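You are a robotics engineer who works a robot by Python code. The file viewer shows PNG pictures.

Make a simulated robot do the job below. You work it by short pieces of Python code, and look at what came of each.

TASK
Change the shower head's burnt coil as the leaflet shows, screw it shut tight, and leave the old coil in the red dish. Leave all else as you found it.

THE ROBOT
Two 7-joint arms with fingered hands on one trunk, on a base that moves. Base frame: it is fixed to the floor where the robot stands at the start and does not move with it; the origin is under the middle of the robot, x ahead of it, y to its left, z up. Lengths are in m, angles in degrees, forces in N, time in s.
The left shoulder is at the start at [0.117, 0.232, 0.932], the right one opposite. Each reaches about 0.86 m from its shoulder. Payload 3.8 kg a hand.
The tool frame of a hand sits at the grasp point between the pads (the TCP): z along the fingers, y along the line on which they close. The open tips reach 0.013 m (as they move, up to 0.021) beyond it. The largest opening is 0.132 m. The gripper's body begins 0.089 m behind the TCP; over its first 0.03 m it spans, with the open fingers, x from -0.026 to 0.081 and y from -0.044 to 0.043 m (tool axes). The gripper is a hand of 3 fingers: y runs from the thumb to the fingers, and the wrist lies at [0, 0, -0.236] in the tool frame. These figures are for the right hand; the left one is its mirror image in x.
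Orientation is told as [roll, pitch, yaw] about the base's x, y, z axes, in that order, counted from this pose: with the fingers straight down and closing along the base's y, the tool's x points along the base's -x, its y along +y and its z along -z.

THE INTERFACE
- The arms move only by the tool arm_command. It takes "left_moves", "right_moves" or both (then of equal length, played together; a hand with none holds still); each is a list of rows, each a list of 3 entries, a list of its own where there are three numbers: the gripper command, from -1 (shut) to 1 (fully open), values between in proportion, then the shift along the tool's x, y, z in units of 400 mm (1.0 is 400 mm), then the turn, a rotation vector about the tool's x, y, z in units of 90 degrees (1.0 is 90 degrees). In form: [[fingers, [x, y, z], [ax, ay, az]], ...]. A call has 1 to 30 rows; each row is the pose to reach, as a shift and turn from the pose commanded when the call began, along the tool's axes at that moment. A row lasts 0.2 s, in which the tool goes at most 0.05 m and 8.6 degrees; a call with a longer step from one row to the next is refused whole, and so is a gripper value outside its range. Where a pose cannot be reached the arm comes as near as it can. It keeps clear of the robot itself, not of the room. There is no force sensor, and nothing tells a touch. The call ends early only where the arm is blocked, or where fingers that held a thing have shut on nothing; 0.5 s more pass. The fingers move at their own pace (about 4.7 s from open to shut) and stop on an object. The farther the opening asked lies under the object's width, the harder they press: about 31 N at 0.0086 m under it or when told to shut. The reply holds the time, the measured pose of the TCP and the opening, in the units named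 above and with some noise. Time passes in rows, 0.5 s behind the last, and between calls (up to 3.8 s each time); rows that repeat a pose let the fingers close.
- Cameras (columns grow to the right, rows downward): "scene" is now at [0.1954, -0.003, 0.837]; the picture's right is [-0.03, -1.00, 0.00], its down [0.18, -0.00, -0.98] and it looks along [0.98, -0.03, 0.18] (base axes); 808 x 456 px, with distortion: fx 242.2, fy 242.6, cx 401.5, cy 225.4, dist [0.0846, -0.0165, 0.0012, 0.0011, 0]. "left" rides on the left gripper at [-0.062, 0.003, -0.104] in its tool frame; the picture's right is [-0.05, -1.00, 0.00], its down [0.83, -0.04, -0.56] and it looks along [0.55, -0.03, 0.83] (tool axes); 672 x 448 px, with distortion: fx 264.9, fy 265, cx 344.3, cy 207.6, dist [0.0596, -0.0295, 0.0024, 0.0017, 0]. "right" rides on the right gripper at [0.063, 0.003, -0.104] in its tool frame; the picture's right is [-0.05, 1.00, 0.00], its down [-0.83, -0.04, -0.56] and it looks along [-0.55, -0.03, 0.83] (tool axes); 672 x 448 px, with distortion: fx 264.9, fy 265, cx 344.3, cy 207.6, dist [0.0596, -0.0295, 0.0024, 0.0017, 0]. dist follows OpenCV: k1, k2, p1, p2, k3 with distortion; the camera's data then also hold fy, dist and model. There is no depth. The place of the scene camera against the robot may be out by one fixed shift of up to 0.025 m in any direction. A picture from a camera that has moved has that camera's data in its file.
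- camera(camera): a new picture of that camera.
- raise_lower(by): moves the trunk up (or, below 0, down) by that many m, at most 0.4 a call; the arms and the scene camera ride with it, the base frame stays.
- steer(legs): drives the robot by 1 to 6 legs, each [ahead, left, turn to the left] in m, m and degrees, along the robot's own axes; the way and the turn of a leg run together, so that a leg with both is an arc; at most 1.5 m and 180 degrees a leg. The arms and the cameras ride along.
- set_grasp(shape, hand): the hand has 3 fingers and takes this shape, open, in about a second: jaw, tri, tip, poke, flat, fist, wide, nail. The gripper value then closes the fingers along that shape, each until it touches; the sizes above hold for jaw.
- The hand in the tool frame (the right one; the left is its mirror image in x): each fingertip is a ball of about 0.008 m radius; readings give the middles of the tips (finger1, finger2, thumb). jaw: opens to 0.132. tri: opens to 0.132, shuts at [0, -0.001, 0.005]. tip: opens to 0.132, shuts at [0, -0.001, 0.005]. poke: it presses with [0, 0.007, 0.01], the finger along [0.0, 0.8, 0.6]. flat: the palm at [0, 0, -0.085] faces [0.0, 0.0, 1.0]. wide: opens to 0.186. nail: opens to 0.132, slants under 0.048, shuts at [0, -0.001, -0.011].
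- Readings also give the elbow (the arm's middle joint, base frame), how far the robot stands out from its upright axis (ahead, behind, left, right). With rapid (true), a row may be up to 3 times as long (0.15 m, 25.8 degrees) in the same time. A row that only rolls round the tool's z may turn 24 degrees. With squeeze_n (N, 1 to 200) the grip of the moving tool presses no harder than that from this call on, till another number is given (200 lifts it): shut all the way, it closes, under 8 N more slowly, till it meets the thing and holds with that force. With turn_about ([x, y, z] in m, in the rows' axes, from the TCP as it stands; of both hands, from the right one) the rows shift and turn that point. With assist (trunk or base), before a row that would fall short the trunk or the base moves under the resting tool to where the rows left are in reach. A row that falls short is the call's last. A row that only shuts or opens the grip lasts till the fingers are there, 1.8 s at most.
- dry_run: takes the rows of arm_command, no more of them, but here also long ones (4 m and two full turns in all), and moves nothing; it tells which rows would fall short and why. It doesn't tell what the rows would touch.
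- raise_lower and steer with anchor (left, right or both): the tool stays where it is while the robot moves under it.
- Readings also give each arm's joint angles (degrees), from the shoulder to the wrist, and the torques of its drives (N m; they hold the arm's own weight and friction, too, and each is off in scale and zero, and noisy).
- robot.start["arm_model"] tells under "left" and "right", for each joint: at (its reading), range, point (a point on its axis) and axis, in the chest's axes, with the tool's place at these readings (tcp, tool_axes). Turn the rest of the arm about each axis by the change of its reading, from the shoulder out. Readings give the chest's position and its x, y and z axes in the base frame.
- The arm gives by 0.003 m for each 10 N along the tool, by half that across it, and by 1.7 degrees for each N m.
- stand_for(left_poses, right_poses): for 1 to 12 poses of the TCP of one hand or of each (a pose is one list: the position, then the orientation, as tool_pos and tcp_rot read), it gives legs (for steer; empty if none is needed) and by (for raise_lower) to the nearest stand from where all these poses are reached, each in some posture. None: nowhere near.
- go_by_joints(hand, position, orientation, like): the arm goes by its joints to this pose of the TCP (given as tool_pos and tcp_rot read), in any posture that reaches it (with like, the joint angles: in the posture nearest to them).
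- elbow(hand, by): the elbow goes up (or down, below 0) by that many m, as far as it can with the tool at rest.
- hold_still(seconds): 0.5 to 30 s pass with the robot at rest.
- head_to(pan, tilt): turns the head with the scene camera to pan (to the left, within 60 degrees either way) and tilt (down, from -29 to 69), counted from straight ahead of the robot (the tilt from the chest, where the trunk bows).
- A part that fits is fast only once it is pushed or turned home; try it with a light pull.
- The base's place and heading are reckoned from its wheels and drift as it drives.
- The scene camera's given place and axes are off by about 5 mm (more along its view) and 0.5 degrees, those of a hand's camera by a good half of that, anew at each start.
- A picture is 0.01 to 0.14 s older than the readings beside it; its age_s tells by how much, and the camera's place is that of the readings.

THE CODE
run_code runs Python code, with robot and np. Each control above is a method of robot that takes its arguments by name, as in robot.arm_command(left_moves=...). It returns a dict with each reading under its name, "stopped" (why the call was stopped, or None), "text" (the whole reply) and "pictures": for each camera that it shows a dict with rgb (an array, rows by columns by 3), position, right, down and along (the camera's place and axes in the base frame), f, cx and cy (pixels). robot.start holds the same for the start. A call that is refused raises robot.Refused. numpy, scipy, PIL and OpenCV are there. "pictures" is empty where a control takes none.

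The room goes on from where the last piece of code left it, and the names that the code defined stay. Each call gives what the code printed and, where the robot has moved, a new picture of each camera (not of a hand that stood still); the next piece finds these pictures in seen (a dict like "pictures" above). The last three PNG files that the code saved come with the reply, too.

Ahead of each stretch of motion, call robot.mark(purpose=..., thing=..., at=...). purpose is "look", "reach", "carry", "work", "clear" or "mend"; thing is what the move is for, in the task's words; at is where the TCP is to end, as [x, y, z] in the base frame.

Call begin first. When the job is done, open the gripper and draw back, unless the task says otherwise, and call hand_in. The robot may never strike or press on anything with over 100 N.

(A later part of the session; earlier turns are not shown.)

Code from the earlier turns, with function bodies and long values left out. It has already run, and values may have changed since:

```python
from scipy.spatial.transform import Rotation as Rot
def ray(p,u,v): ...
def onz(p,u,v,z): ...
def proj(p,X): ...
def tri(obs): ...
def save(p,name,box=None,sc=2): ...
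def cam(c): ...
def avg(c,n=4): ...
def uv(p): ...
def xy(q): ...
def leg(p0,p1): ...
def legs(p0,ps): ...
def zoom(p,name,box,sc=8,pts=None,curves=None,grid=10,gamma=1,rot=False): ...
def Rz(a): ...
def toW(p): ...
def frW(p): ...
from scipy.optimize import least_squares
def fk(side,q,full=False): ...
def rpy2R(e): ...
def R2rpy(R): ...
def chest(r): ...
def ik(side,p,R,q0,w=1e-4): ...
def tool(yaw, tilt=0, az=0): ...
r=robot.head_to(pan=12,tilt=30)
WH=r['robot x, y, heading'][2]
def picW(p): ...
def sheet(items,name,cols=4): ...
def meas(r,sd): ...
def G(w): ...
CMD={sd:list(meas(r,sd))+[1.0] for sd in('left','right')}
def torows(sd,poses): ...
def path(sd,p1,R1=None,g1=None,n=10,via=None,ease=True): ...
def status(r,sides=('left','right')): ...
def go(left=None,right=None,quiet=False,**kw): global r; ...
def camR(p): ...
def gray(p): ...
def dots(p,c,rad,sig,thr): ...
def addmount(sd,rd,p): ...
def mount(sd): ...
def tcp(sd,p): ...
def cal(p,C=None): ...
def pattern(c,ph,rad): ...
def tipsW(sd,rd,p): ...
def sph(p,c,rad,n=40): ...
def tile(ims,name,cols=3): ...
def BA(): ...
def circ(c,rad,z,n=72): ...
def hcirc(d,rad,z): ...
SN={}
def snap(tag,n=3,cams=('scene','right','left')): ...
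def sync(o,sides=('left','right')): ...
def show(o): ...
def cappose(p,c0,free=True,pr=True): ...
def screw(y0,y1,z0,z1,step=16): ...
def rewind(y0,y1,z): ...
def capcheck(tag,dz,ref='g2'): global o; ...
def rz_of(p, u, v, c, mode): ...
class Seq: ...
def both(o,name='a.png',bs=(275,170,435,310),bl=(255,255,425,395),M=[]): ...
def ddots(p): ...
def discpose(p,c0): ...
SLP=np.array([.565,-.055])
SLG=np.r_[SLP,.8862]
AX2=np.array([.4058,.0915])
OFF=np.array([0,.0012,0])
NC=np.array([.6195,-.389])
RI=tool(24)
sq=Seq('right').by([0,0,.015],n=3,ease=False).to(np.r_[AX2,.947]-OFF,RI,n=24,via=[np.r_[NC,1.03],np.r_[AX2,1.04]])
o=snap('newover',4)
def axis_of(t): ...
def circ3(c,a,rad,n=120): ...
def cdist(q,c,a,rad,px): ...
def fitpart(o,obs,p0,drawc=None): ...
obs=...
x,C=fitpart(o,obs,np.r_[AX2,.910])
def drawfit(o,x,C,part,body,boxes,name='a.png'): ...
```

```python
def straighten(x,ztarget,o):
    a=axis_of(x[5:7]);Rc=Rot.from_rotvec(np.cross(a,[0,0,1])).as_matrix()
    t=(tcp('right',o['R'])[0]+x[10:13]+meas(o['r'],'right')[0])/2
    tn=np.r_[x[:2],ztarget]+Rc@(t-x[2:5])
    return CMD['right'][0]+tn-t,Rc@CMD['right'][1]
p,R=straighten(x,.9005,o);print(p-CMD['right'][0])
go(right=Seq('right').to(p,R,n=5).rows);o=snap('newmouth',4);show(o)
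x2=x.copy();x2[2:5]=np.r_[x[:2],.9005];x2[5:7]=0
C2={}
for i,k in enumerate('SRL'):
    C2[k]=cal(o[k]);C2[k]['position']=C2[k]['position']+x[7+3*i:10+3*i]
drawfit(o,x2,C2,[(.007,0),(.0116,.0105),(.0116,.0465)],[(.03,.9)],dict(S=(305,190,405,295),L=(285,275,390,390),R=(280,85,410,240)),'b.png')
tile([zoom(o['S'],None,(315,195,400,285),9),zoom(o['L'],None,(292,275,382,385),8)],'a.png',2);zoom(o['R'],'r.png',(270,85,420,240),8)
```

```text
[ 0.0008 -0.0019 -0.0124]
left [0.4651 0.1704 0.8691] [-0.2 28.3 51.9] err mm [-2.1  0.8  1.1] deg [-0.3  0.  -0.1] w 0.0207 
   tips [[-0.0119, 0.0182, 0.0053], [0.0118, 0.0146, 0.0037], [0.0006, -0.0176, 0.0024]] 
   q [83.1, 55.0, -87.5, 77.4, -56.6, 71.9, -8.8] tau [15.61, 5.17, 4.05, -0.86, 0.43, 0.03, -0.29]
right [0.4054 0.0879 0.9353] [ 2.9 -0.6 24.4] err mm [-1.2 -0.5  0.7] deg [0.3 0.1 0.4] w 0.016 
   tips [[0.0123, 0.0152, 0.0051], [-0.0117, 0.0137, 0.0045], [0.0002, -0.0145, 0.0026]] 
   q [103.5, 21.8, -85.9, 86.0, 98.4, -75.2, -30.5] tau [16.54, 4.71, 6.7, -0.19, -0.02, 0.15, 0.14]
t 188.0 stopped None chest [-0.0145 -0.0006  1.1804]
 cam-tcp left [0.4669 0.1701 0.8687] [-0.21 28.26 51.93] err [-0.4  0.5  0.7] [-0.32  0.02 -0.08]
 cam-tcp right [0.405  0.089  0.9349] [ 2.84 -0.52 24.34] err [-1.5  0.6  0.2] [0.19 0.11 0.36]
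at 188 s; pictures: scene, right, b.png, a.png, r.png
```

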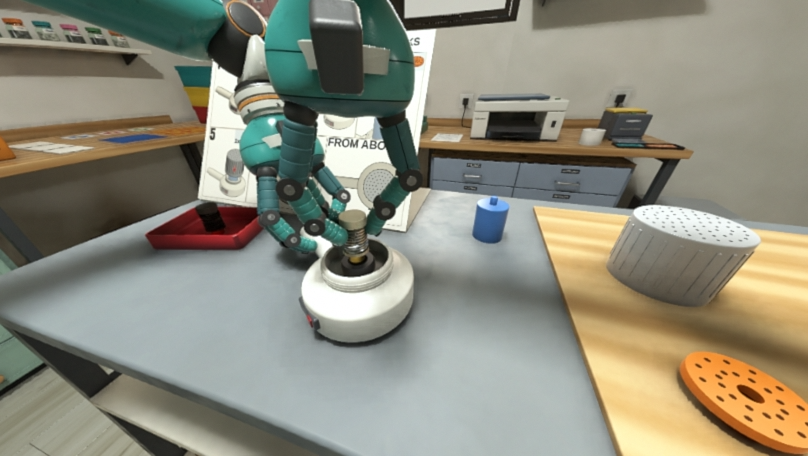

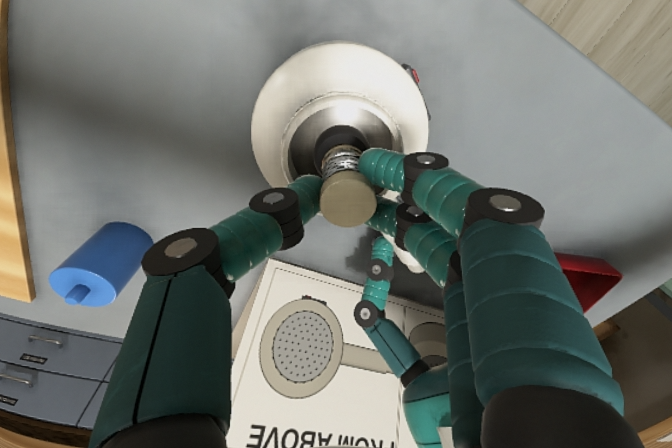

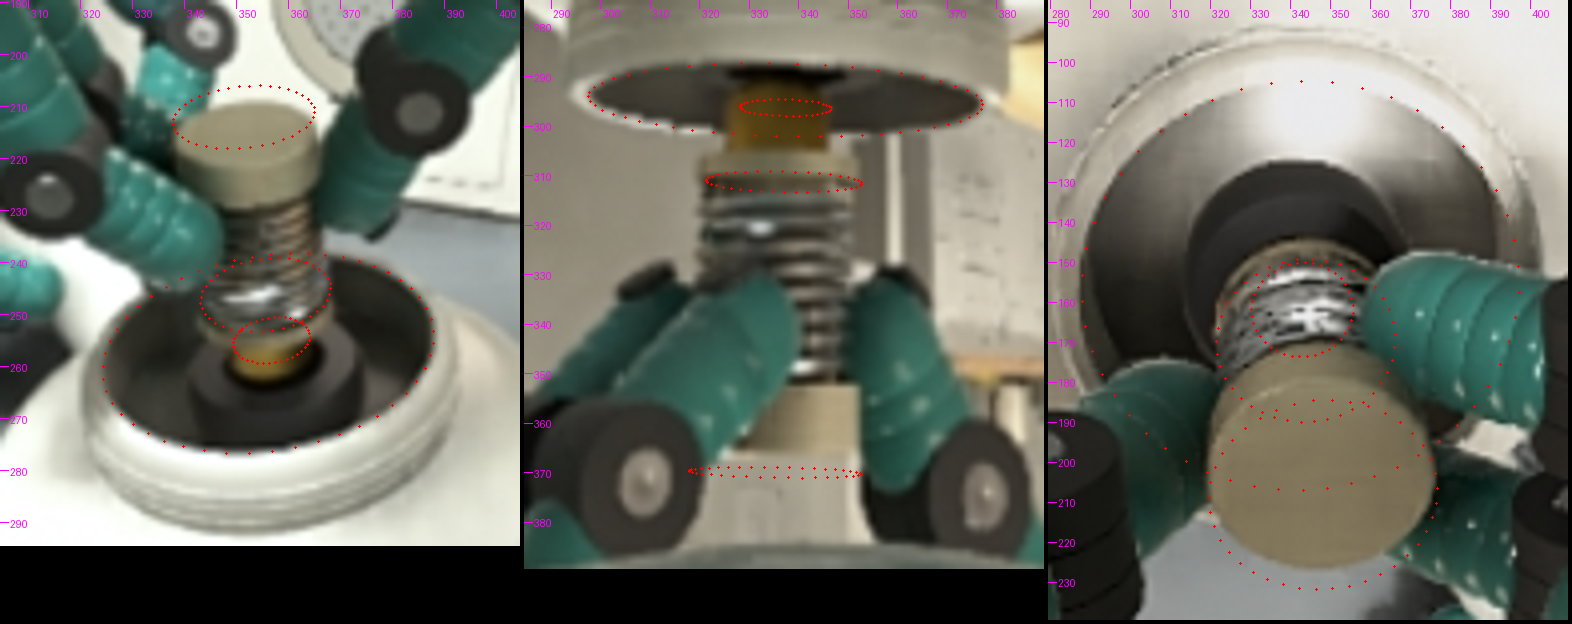

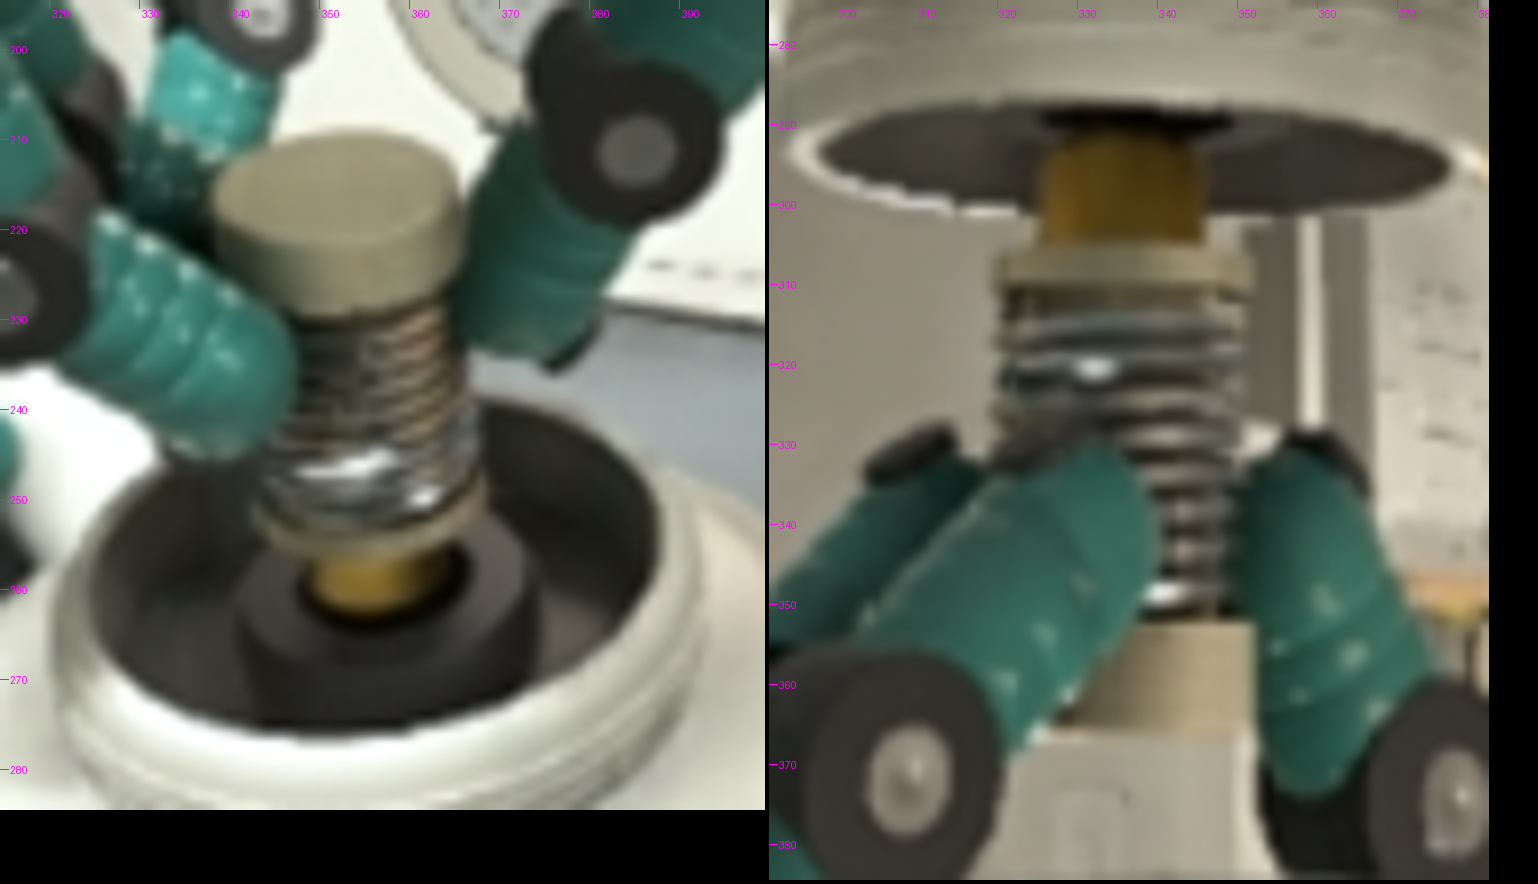

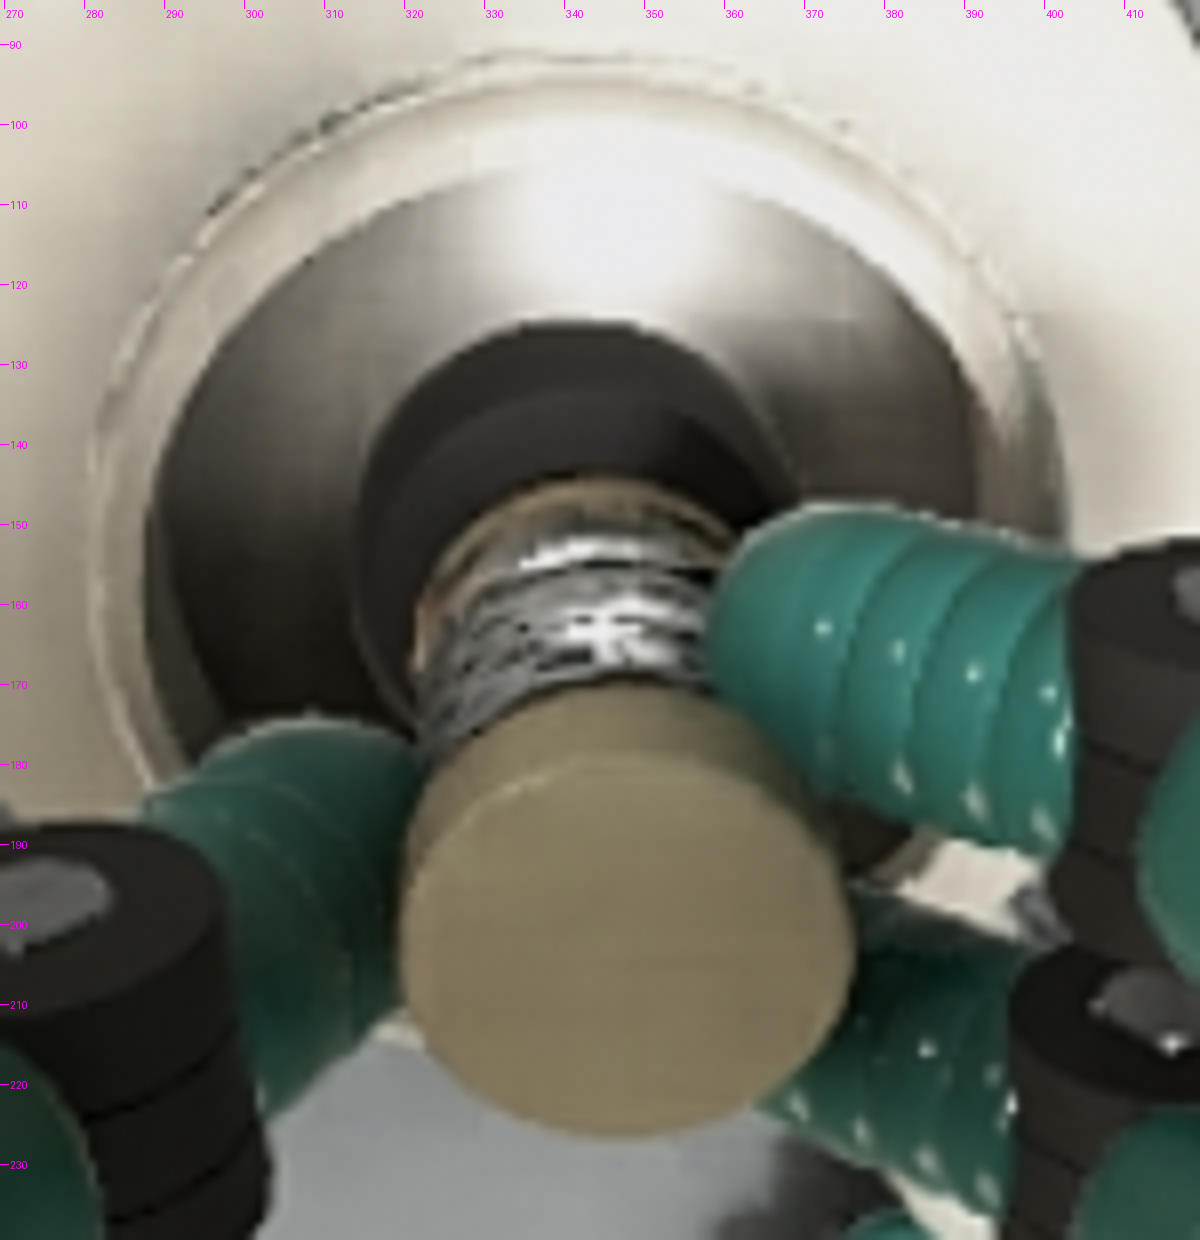

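```python
robot.mark(purpose='work',thing="the new coil, pressed in till it clicks",at=list(frW(CMD['right'][0]-[0,0,.013])))
go(right=Seq('right').by([.0014,.0002,0]).by([0,0,-.0122],n=7,ease=False).rows);o=snap('newin',4);show(o)
def coilview(tags,name='a.png'):
    tile([zoom(SN[k]['L'],None,(295,280,380,365),6) for k in tags]+[zoom(SN[k]['S'],None,(315,205,400,290),6) for k in tags],name,len(tags))
coilview(['sleevedown','newin'])
```

```text
left [0.4651 0.1704 0.8691] [-0.2 28.3 51.9] err mm [-2.1  0.8  1.1] deg [-0.3  0.  -0.1] w 0.0207 
   tips [[-0.0119, 0.0182, 0.0053], [0.0118, 0.0146, 0.0037], [0.0006, -0.0176, 0.0024]] 
   q [83.1, 55.0, -87.5, 77.4, -56.6, 71.9, -8.8] tau [15.11, 4.27, 3.81, -1.23, 0.41, 0.13, -0.31]
right [0.4073 0.0896 0.9233] [ 2.9 -0.6 24.4] err mm [-0.6  0.9  0.9] deg [0.3 0.1 0.4] w 0.016 
   tips [[0.0123, 0.0152, 0.0051], [-0.0117, 0.0137, 0.0045], [0.0002, -0.0145, 0.0026]] 
   q [102.4, 21.3, -86.5, 85.6, 97.4, -74.5, -30.7] tau [15.55, 3.61, 5.78, 0.04, 0.01, 0.0, 0.16]
t 190.1 stopped None chest [-0.0147 -0.0005  1.1804]
 cam-tcp left [0.4669 0.1701 0.8687] [-0.22 28.27 51.92] err [-0.4  0.6  0.7] [-0.33  0.01 -0.07]
 cam-tcp right [0.4059 0.0893 0.9239] [ 2.95 -0.51 24.31] err [-2.   0.7  1.4] [0.29 0.16 0.32]
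at 190 s; pictures: scene, right, a.png
```

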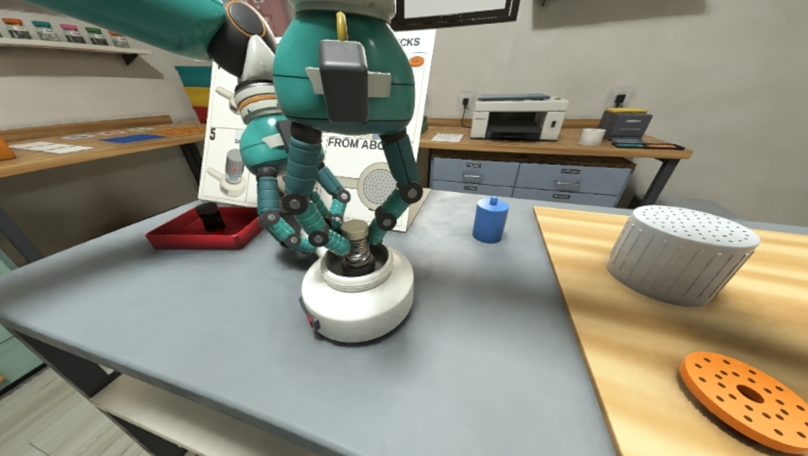

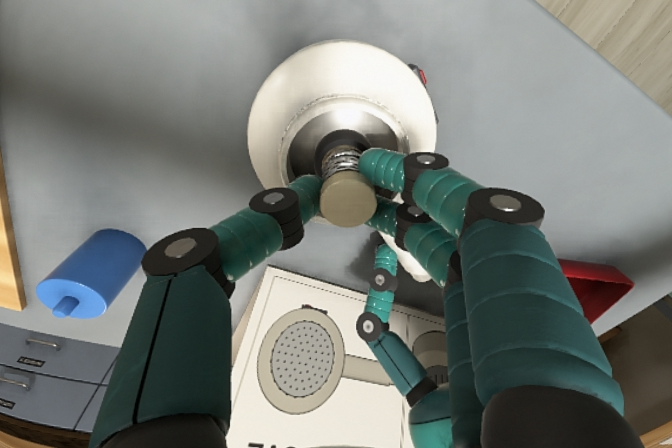

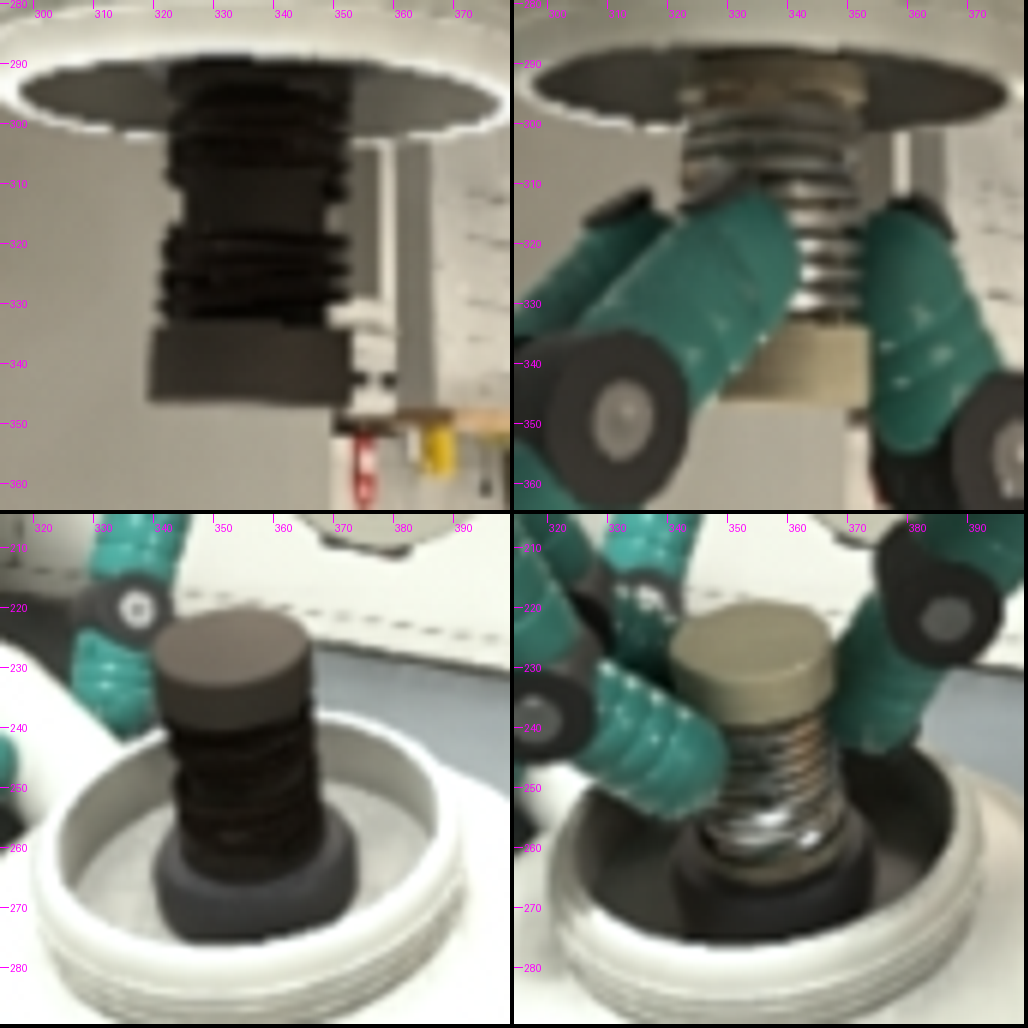

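```python
PIN=CMD['right'][0].copy()
go(right=Seq('right').by([0,0,-.005],n=5,ease=False).rows);o=snap('newpress',4);show(o)
coilview(['sleevedown','newin','newpress'])
def wrench(r,r0,sd='right'):
    p,R,pts,axs=fk(sd,r[sd+'_joint angles'],True);cR=Rz(-WH)@chest(r)[1]
    J=np.array([cR@np.cross(a,p-q) for a,q in zip(axs,pts)]);dt=np.array(r[sd+'_joint torques'])-np.mean([x[sd+'_joint torques'] for x in r0],0)
    w=1/np.array([.4,.4,.25,.3,.07,.07,.04]);return -np.linalg.lstsq(J*w[:,None],dt*w,rcond=None)[0]
REF=[SN[k]['r'] for k in('newmouth','newover','sleevepre','discpre')]
for k in('newin','newpress'):print(k,'force on hand',wrench(SN[k]['r'],REF).round(1))
```

```text
left [0.4671 0.1687 0.8693] [-0.1 28.2 52. ] err mm [-0.1 -0.9  1.3] deg [-0.2  0.1 -0.1] w 0.0204 
   tips [[-0.0119, 0.0182, 0.0053], [0.0118, 0.0146, 0.0037], [0.0006, -0.0176, 0.0024]] 
   q [83.1, 54.9, -87.6, 77.2, -56.6, 72.0, -8.9] tau [15.43, 4.11, 4.01, -0.19, 0.72, 0.29, -0.28]
right [0.4072 0.0884 0.9224] [ 2.9 -0.6 24.4] err mm [-0.7 -0.2  5. ] deg [0.3 0.1 0.4] w 0.0162 
   tips [[0.0123, 0.0152, 0.0051], [-0.0123, 0.0137, 0.004], [0.0002, -0.0145, 0.0026]] 
   q [102.2, 21.0, -86.5, 85.0, 97.2, -74.5, -30.9] tau [12.52, 3.33, 3.36, -0.39, -0.61, 0.76, 0.19]
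t 191.6 stopped None chest [-0.0155 -0.0008  1.1805]
 cam-tcp left [0.4657 0.1692 0.8712] [-0.15 28.3  51.88] err [-1.6 -0.4  3.2] [-0.32  0.08 -0.16]
 cam-tcp right [0.4066 0.0893 0.921 ] [ 2.84 -0.54 24.37] err [-1.3  0.7  3.6] [0.2  0.09 0.39]
newin force on hand [0.5 0.2 2.3]
newpress force on hand [-2.6 -3.  12.1]
at 192 s; pictures: scene, a.png
```

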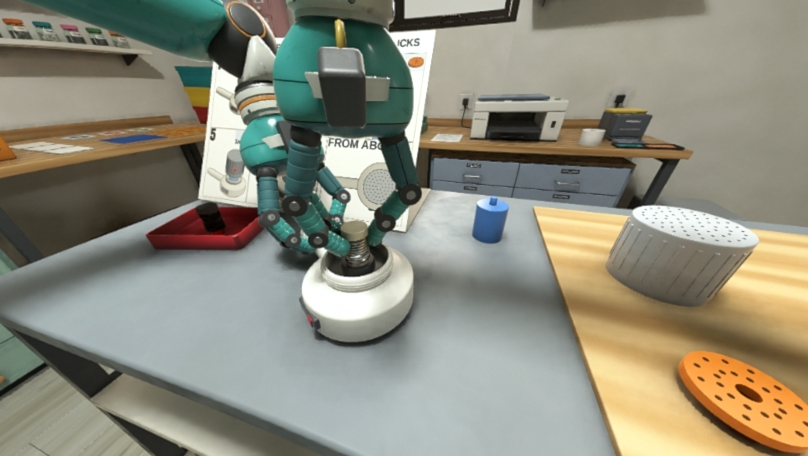

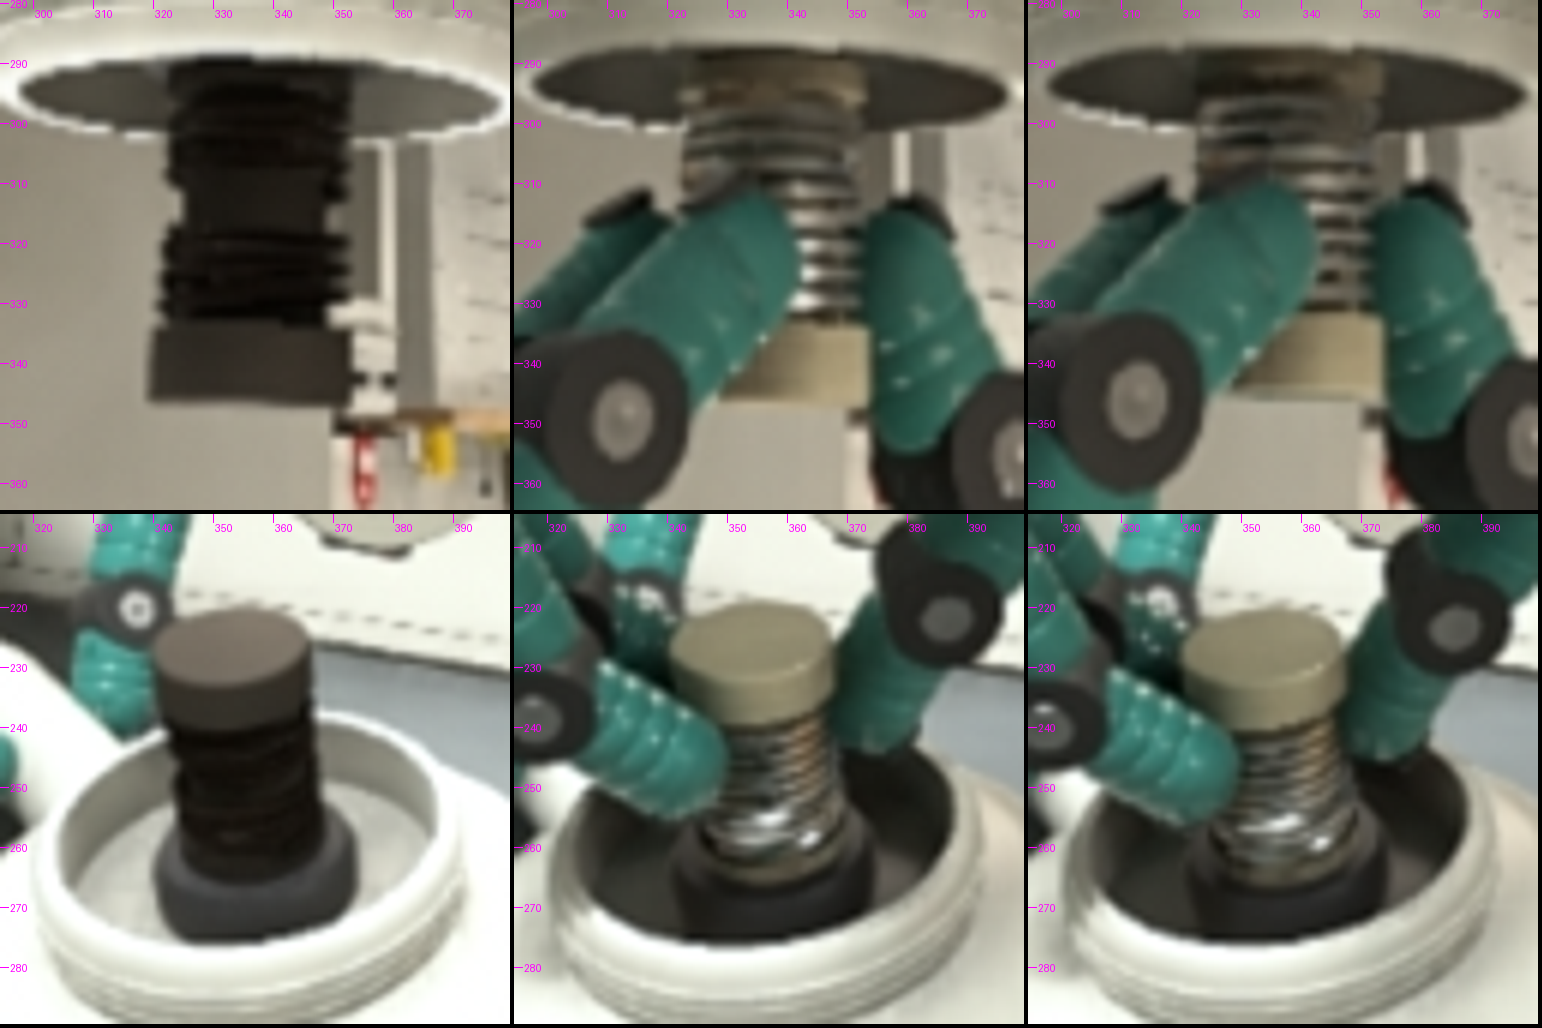

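```python
go(right=Seq('right').to(np.r_[PIN[:2],.9220],n=3,ease=False).to(np.r_[PIN[:2],.9234],n=2,ease=False).rows);o=snap('newpull',4);show(o)
coilview(['newin','newpress','newpull']);print(wrench(r,REF).round(1))
def edge(p,u0,u1,v0,v1,ch=None):
    im=p['rgb'].astype(float);g=im.mean(2) if ch is None else im[...,0]-im[...,2]
    pr=g[v0:v1,u0:u1].mean(1);d=np.abs(np.diff(pr));i=d.argmax();a,b=max(i-1,0),i+2
    return round(float(v0+.5+(np.arange(len(d))[a:b]*d[a:b]).sum()/d[a:b].sum()),2)
for k in('sleevedown','newin','newpress','newpull'):
    L=SN[k]['L'];n=(edge(L,312,320,283,295)+edge(L,355,363,283,295))/2;print(k,n,edge(L,341,347,329,337)-n,edge(L,338,347,341,353,None if k=='sleevedown' else 1)-n)
```

```text
left [0.4672 0.1687 0.8695] [-0.1 28.2 51.9] err mm [-0.  -0.9  1.5] deg [-0.2  0.1 -0.2] w 0.0204 
   tips [[-0.0119, 0.0182, 0.0053], [0.0118, 0.0146, 0.0037], [0.0006, -0.0176, 0.0024]] 
   q [83.2, 55.0, -87.5, 77.5, -56.6, 72.0, -8.8] tau [16.11, 5.24, 4.38, -0.4, 0.56, 0.01, -0.26]
right [0.4075 0.0895 0.9228] [ 2.7 -0.6 24.2] err mm [-0.5  0.8 -0.6] deg [ 0.1 -0.   0.2] w 0.0161 
   tips [[0.0123, 0.0152, 0.0051], [-0.0119, 0.0129, 0.0052], [0.0002, -0.0145, 0.0026]] 
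   q [102.3, 21.1, -86.4, 85.3, 97.2, -74.7, -30.7] tau [17.11, 4.91, 6.57, 0.44, -0.01, 0.14, 0.21]
t 192.7 stopped None chest [-0.0146 -0.0005  1.1803]
 cam-tcp left [0.4659 0.1691 0.8712] [-0.15 28.31 51.84] err [-1.4 -0.5  3.2] [-0.32  0.08 -0.18]
 cam-tcp right [0.4076 0.0897 0.9235] [ 2.8  -0.56 24.3 ] err [-0.4  1.1  0.1] [0.17 0.06 0.31]
[ 0.3 -0.  -0.7]
sleevedown 290.02 44.129999999999995 57.30000000000001
newin 288.005 42.795000000000016 59.69499999999999
newpress 287.98 43.64999999999998 57.329999999999984
newpull 287.905 43.795000000000016 57.625
at 193 s; pictures: scene, a.png
```

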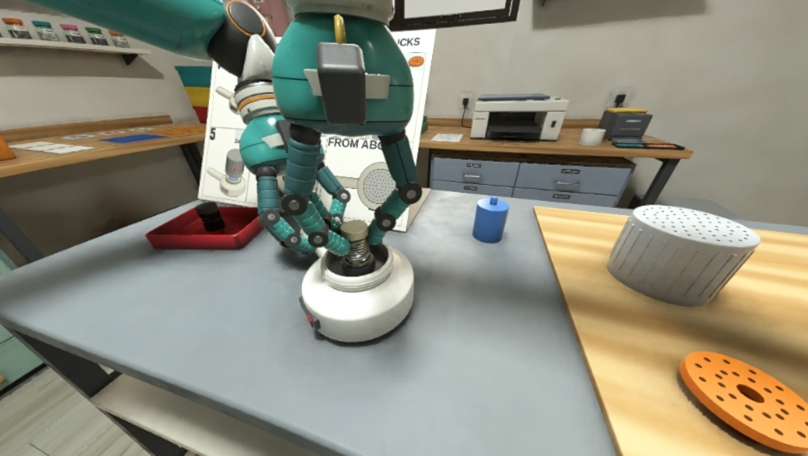

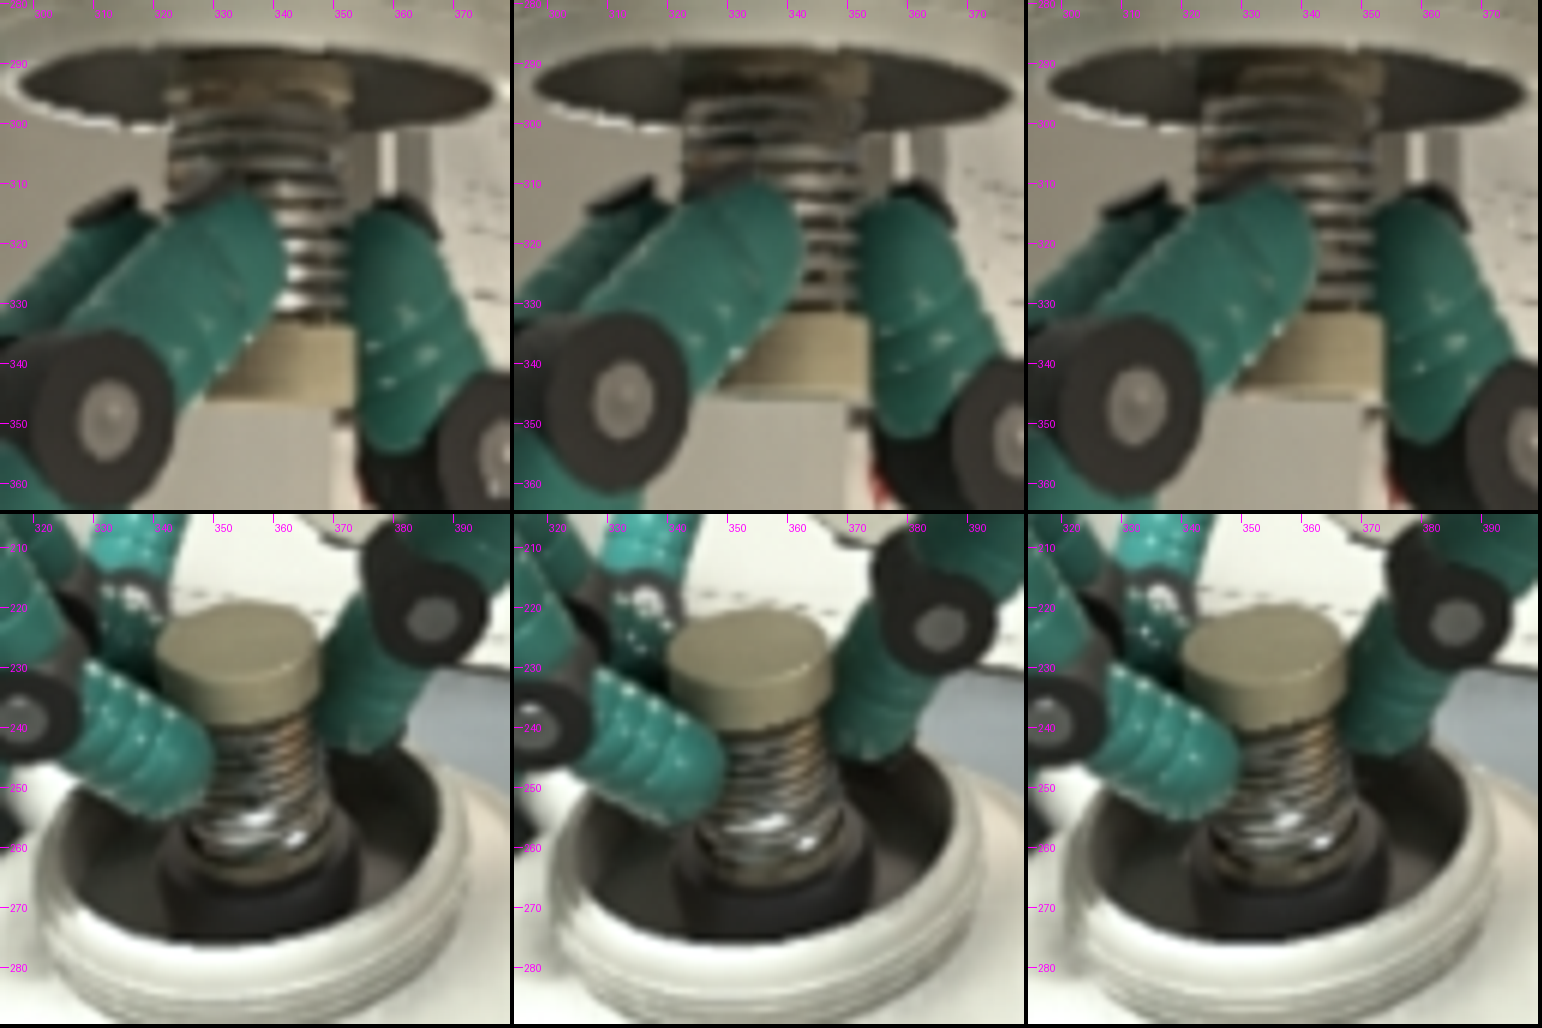

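```python
go(right=Seq('right').to(np.r_[PIN[:2],.9245],n=2,ease=False).rows);o=snap('newpull2',4);show(o)
coilview(['newpress','newpull','newpull2']);print(wrench(r,REF).round(1))
for k in('newpress','newpull','newpull2'):
    L=SN[k]['L'];n=(edge(L,312,320,283,295)+edge(L,355,363,283,295))/2;print(k,n,edge(L,341,347,329,337)-n,edge(L,338,347,341,353,1)-n,'R socket edge',edge(SN[k]['R'],337,347,122,136),'coil',edge(SN[k]['R'],343,352,221,232))
```

```text
left [0.4672 0.1699 0.8696] [-0.2 28.2 51.9] err mm [-0.1  0.3  1.6] deg [-0.3 -0.  -0.1] w 0.0204 
   tips [[-0.0119, 0.0182, 0.0053], [0.0118, 0.0146, 0.0037], [0.0006, -0.0176, 0.0024]] 
   q [83.2, 55.1, -87.5, 77.5, -56.6, 71.9, -8.7] tau [15.92, 4.81, 4.22, -0.48, 0.56, 0.13, -0.28]
right [0.4078 0.0891 0.9227] [ 2.7 -0.7 24.2] err mm [-0.2  0.5 -1.8] deg [ 0.1 -0.1  0.2] w 0.0161 
   tips [[0.0123, 0.0152, 0.0051], [-0.0119, 0.0129, 0.0052], [0.0006, -0.0159, 0.0025]] 
   q [102.3, 21.1, -86.3, 85.2, 97.2, -74.7, -30.8] tau [18.56, 5.23, 7.95, 0.11, 0.01, 0.17, 0.23]
t 193.3 stopped None chest [-0.0143 -0.0004  1.1803]
 cam-tcp left [0.4664 0.1692 0.8714] [-0.2  28.29 51.87] err [-0.9 -0.4  3.4] [-0.34  0.04 -0.14]
 cam-tcp right [0.4086 0.0903 0.9221] [ 2.72 -0.59 24.26] err [ 0.7  1.7 -2.4] [ 0.11 -0.    0.27]
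[ 0.3 -0.  -4.7]
newpress 287.98 43.64999999999998 57.329999999999984 R socket edge 129.12 coil 227.4
newpull 287.905 43.795000000000016 57.625 R socket edge 129.13 coil 226.95
newpull2 287.89 43.870000000000005 56.81999999999999 R socket edge 128.84 coil 226.88
at 193 s; pictures: scene, a.png
```

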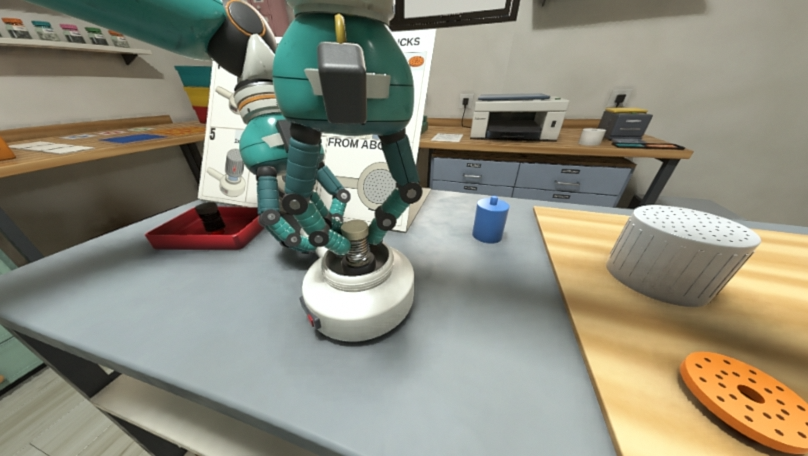

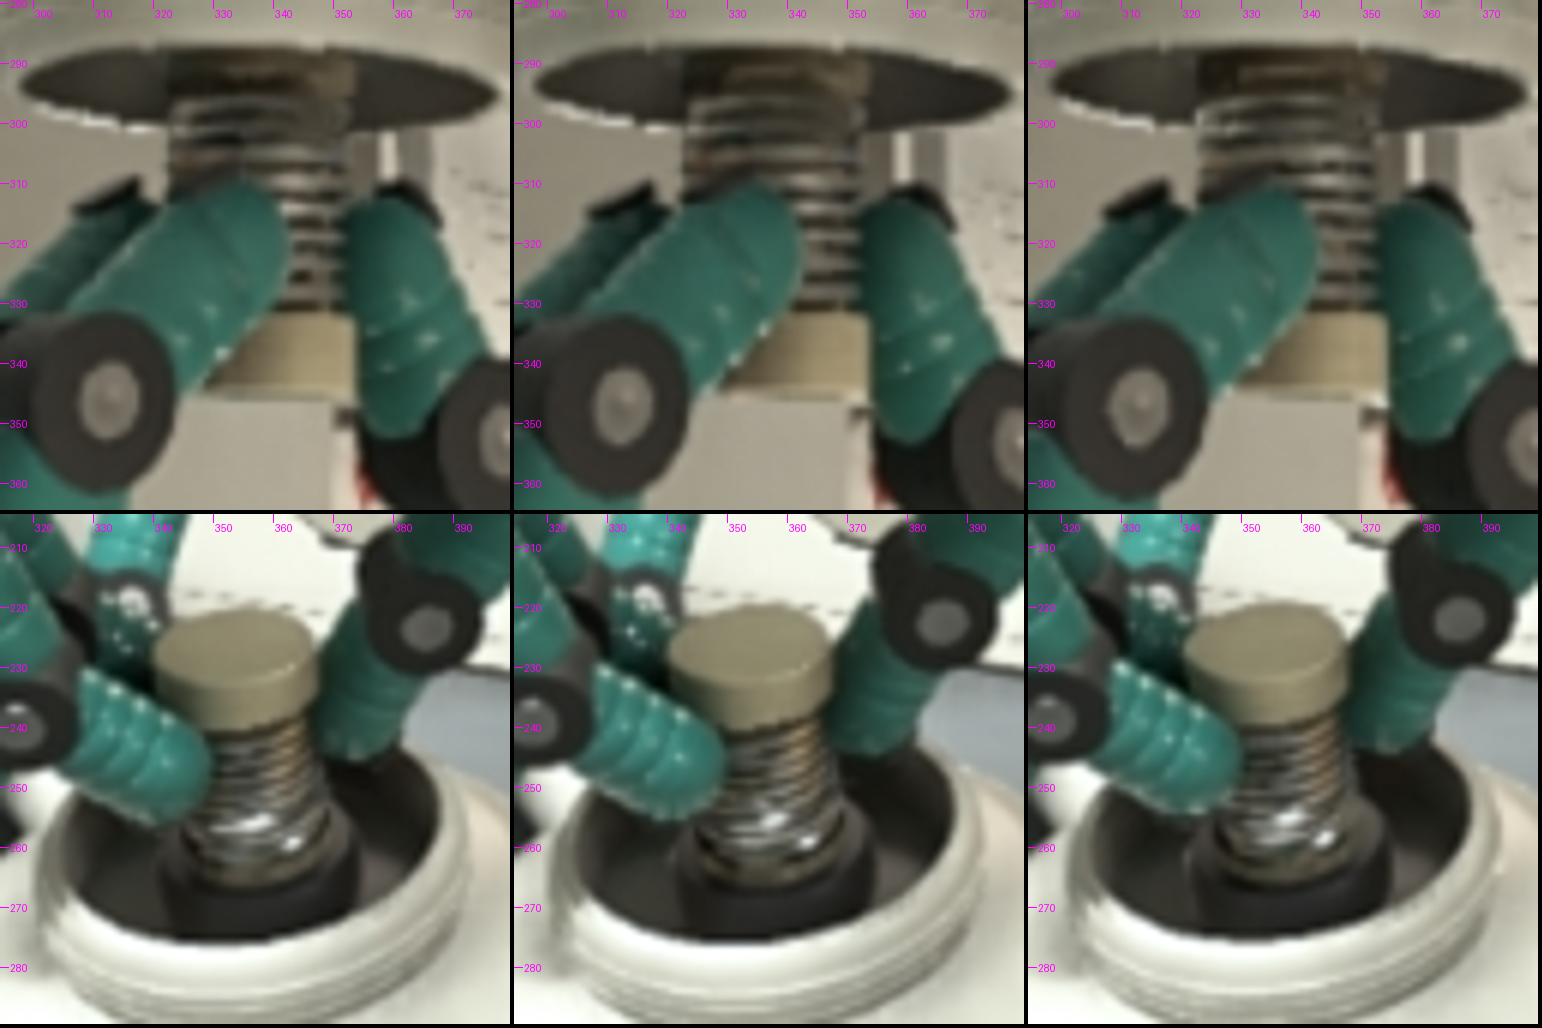

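```python
robot.mark(purpose='clear',thing="the new coil",at=list(frW(np.r_[PIN[:2],.955])))
go(right=Seq('right').to(np.r_[PIN[:2],.9220],n=2,ease=False).grip(G(.05)).by([0,0,.033],n=3,ease=False).rows,quiet=True)
oc=snap('newleft');coilview(['sleevedown','newleft'],'b.png')
robot.mark(purpose='reach',thing="the blue sleeve",at=list(frW(SLG)))
go(right=Seq('right').to(SLG+[0,0,.008],tool(20),G(.066),n=14,via=[np.r_[AX2+[.01,-.01],.99],np.r_[SLP,1.0],np.r_[SLP,.95]]).to(SLG,n=3).rows)
o=snap('sleevepre2');show(o)
tile([zoom(SN[k]['R'],None,(260,100,430,260),4.5) for k in('sleevepre','sleevepre2')],'r.png',2)
```

```text
left [0.4669 0.1698 0.8695] [-0.1 28.2 52. ] err mm [-0.3  0.2  1.5] deg [-0.2  0.1 -0.1] w 0.0204 
   tips [[-0.0119, 0.0182, 0.0053], [0.0118, 0.0146, 0.0037], [0.0006, -0.0176, 0.0024]] 
   q [83.2, 55.0, -87.5, 77.4, -56.6, 72.0, -8.8] tau [15.86, 5.07, 3.97, -1.04, 0.39, 0.05, -0.24]
right [ 0.5655 -0.0544  0.8843] [ 0.3 -0.1 20.4] err mm [ 0.5  0.6 -1.9] deg [0.3 0.  0.4] w 0.0649 
   tips [[0.0118, 0.0401, 0.0045], [-0.0119, 0.0397, 0.0052], [-0.0006, -0.0418, 0.0053]] 
   q [93.9, 26.9, -86.3, 57.6, 96.6, -77.4, -61.5] tau [19.2, 4.15, 5.32, 0.29, -0.06, 0.16, 0.21]
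t 199.5 stopped None chest [-0.0144 -0.0005  1.1803]
 cam-tcp left [0.4662 0.1691 0.8711] [-0.15 28.33 51.89] err [-1.1 -0.5  3.1] [-0.34  0.1  -0.14]
 cam-tcp right [ 0.5638 -0.053   0.8845] [ 0.3  -0.14 20.34] err [-1.2  2.  -1.7] [ 0.33 -0.02  0.34]
at 199 s; pictures: scene, right, b.png, r.png
```

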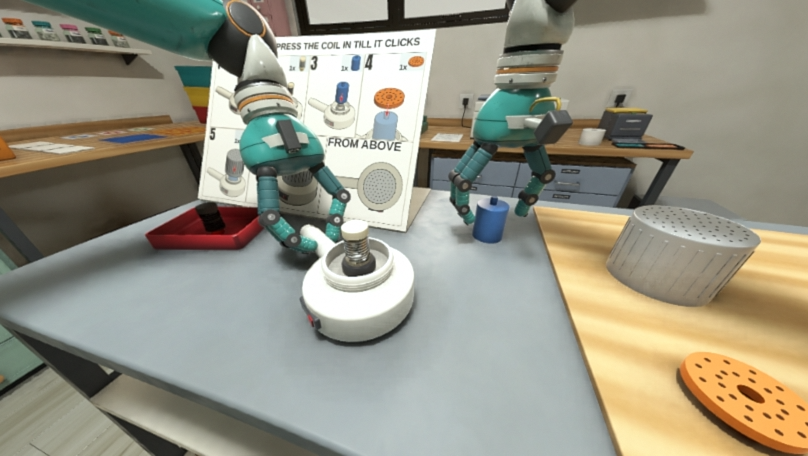

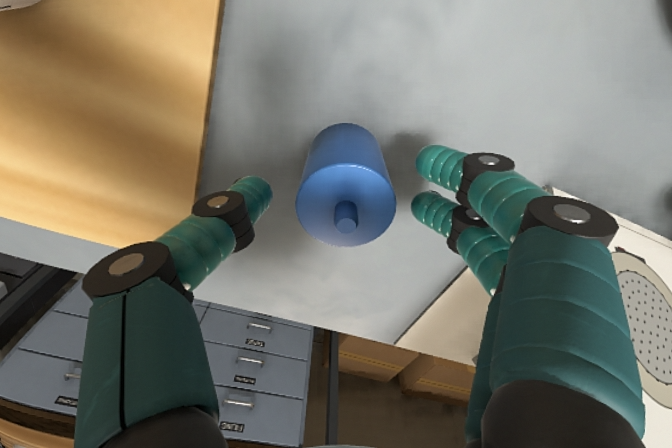

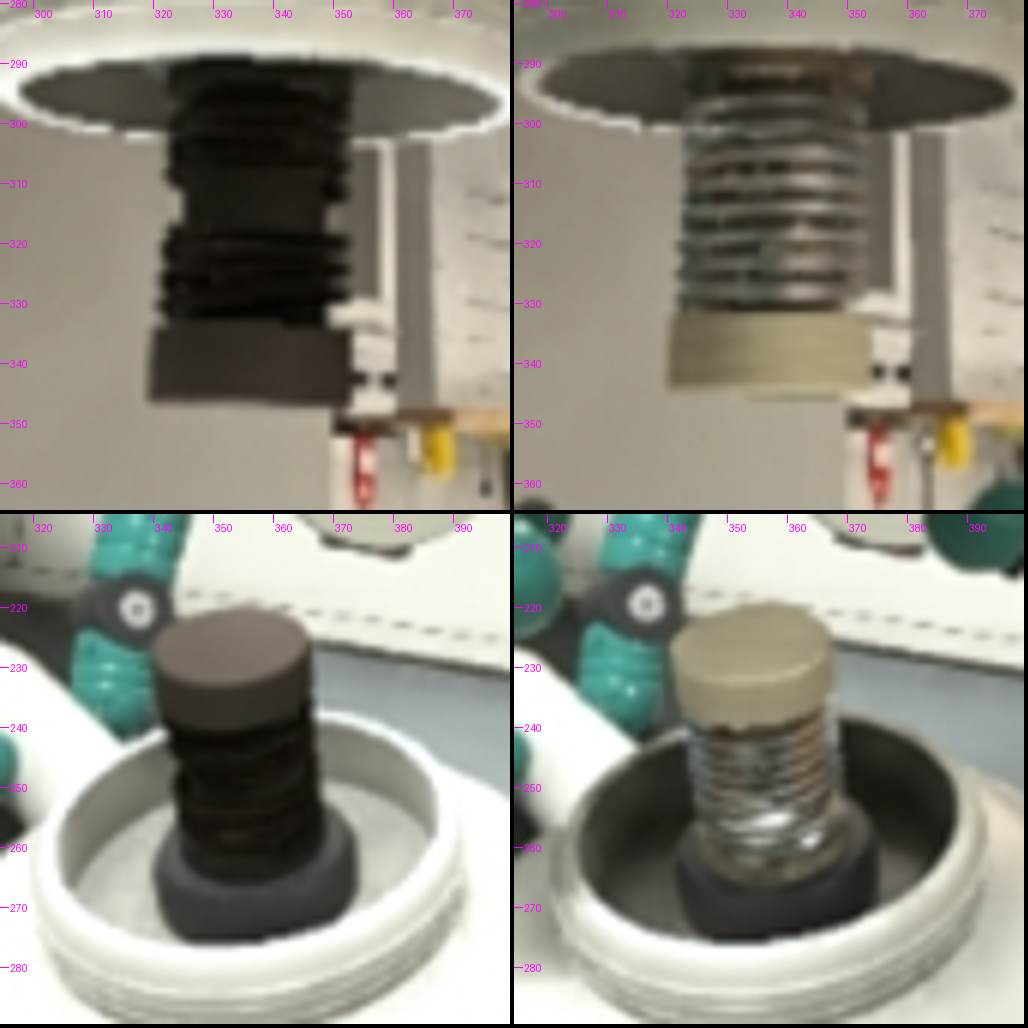

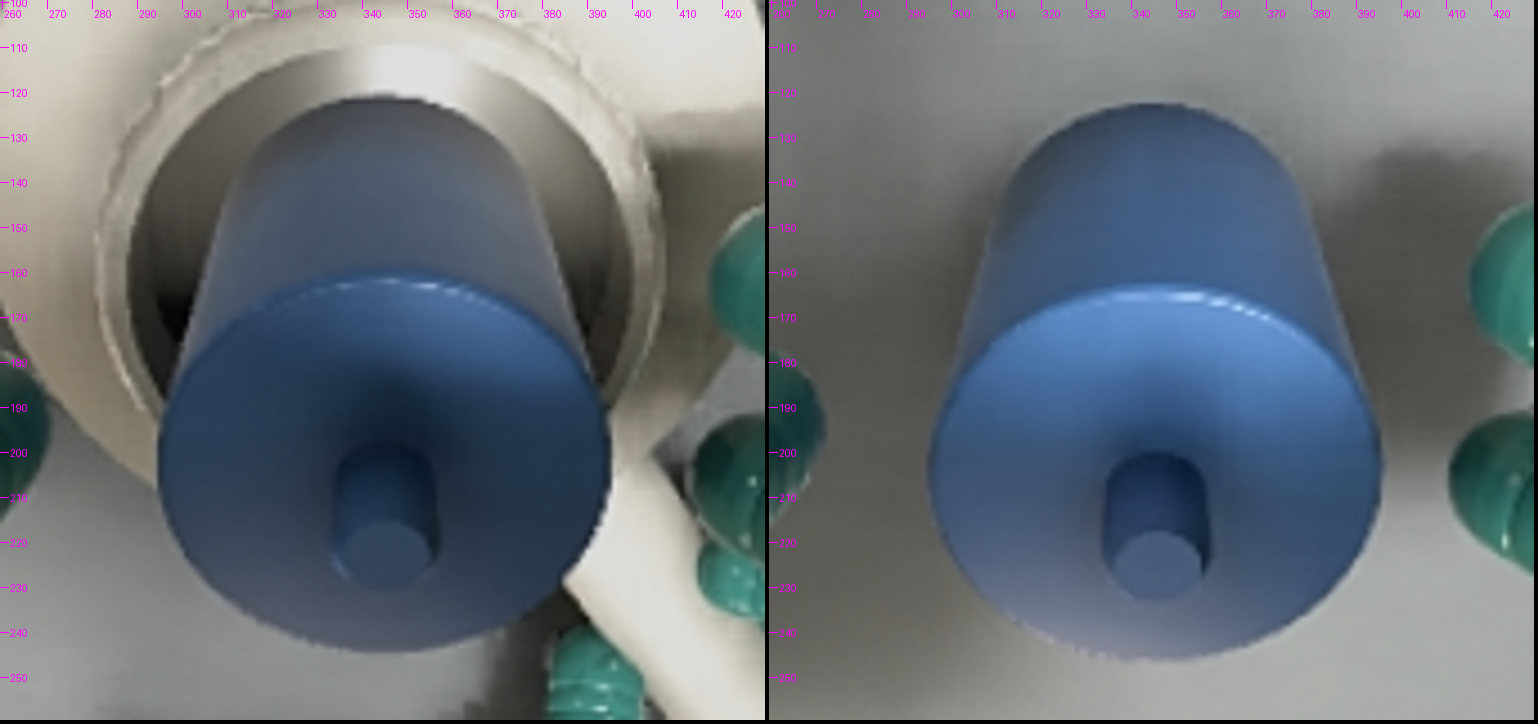

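```python
go(right=Seq('right').grip(-1,2).rows,squeeze_n=12,quiet=True);print(r['right_grip_width'])
AX3=np.array([.4060,.0903])
robot.mark(purpose='carry',thing="the blue sleeve over the coil",at=list(frW(np.r_[AX3,.930])))
sq=Seq('right').by([0,0,.012],n=2,ease=False).to(np.r_[AX3,.992]-[0,.0015,0],n=14,via=[np.r_[SLP,1.02],np.r_[AX3+[.02,-.02],1.04]]).by([0,0,-.007],n=3)
go(right=sq.rows);o=snap('sleeveover2',4);show(o)
tile([zoom(o['S'],None,(300,135,405,295),6),zoom(o['L'],None,(285,275,390,390),7)],'a.png',2);zoom(o['R'],'r.png',(270,70,420,255),7)
```

```text
0.035
left [0.4668 0.1697 0.8695] [ 0.  28.3 52. ] err mm [-0.5  0.2  1.5] deg [-0.2  0.2 -0.1] w 0.0204 
   tips [[-0.0132, 0.017, 0.0041], [0.0118, 0.0146, 0.0037], [0.0006, -0.0176, 0.0024]] 
   q [83.1, 55.0, -87.6, 77.3, -56.6, 72.0, -8.8] tau [15.54, 5.48, 3.86, -1.28, 0.31, 0.04, -0.29]
right [0.4062 0.0888 0.9851] [ 0.2 -0.2 20.3] err mm [0.2 0.  0.1] deg [ 0.3 -0.1  0.3] w 0.035 
   tips [[0.0123, 0.0248, 0.0055], [-0.0125, 0.027, 0.0056], [-0.0002, -0.0247, 0.004]] 
   q [108.7, 21.9, -83.5, 84.7, 102.4, -81.0, -26.6] tau [16.65, 5.15, 6.49, -0.14, 0.0, 0.1, 0.19]
t 206.1 stopped None chest [-0.0147 -0.0005  1.1805]
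 cam-tcp left [0.4661 0.1691 0.8711] [-0.15 28.33 51.9 ] err [-1.1 -0.5  3.1] [-0.35  0.1  -0.13]
 cam-tcp right [0.4052 0.0897 0.9854] [ 0.21 -0.11 20.35] err [-0.8  0.9  0.4] [ 0.23 -0.03  0.35]
at 206 s; pictures: scene, right, a.png, r.png
```

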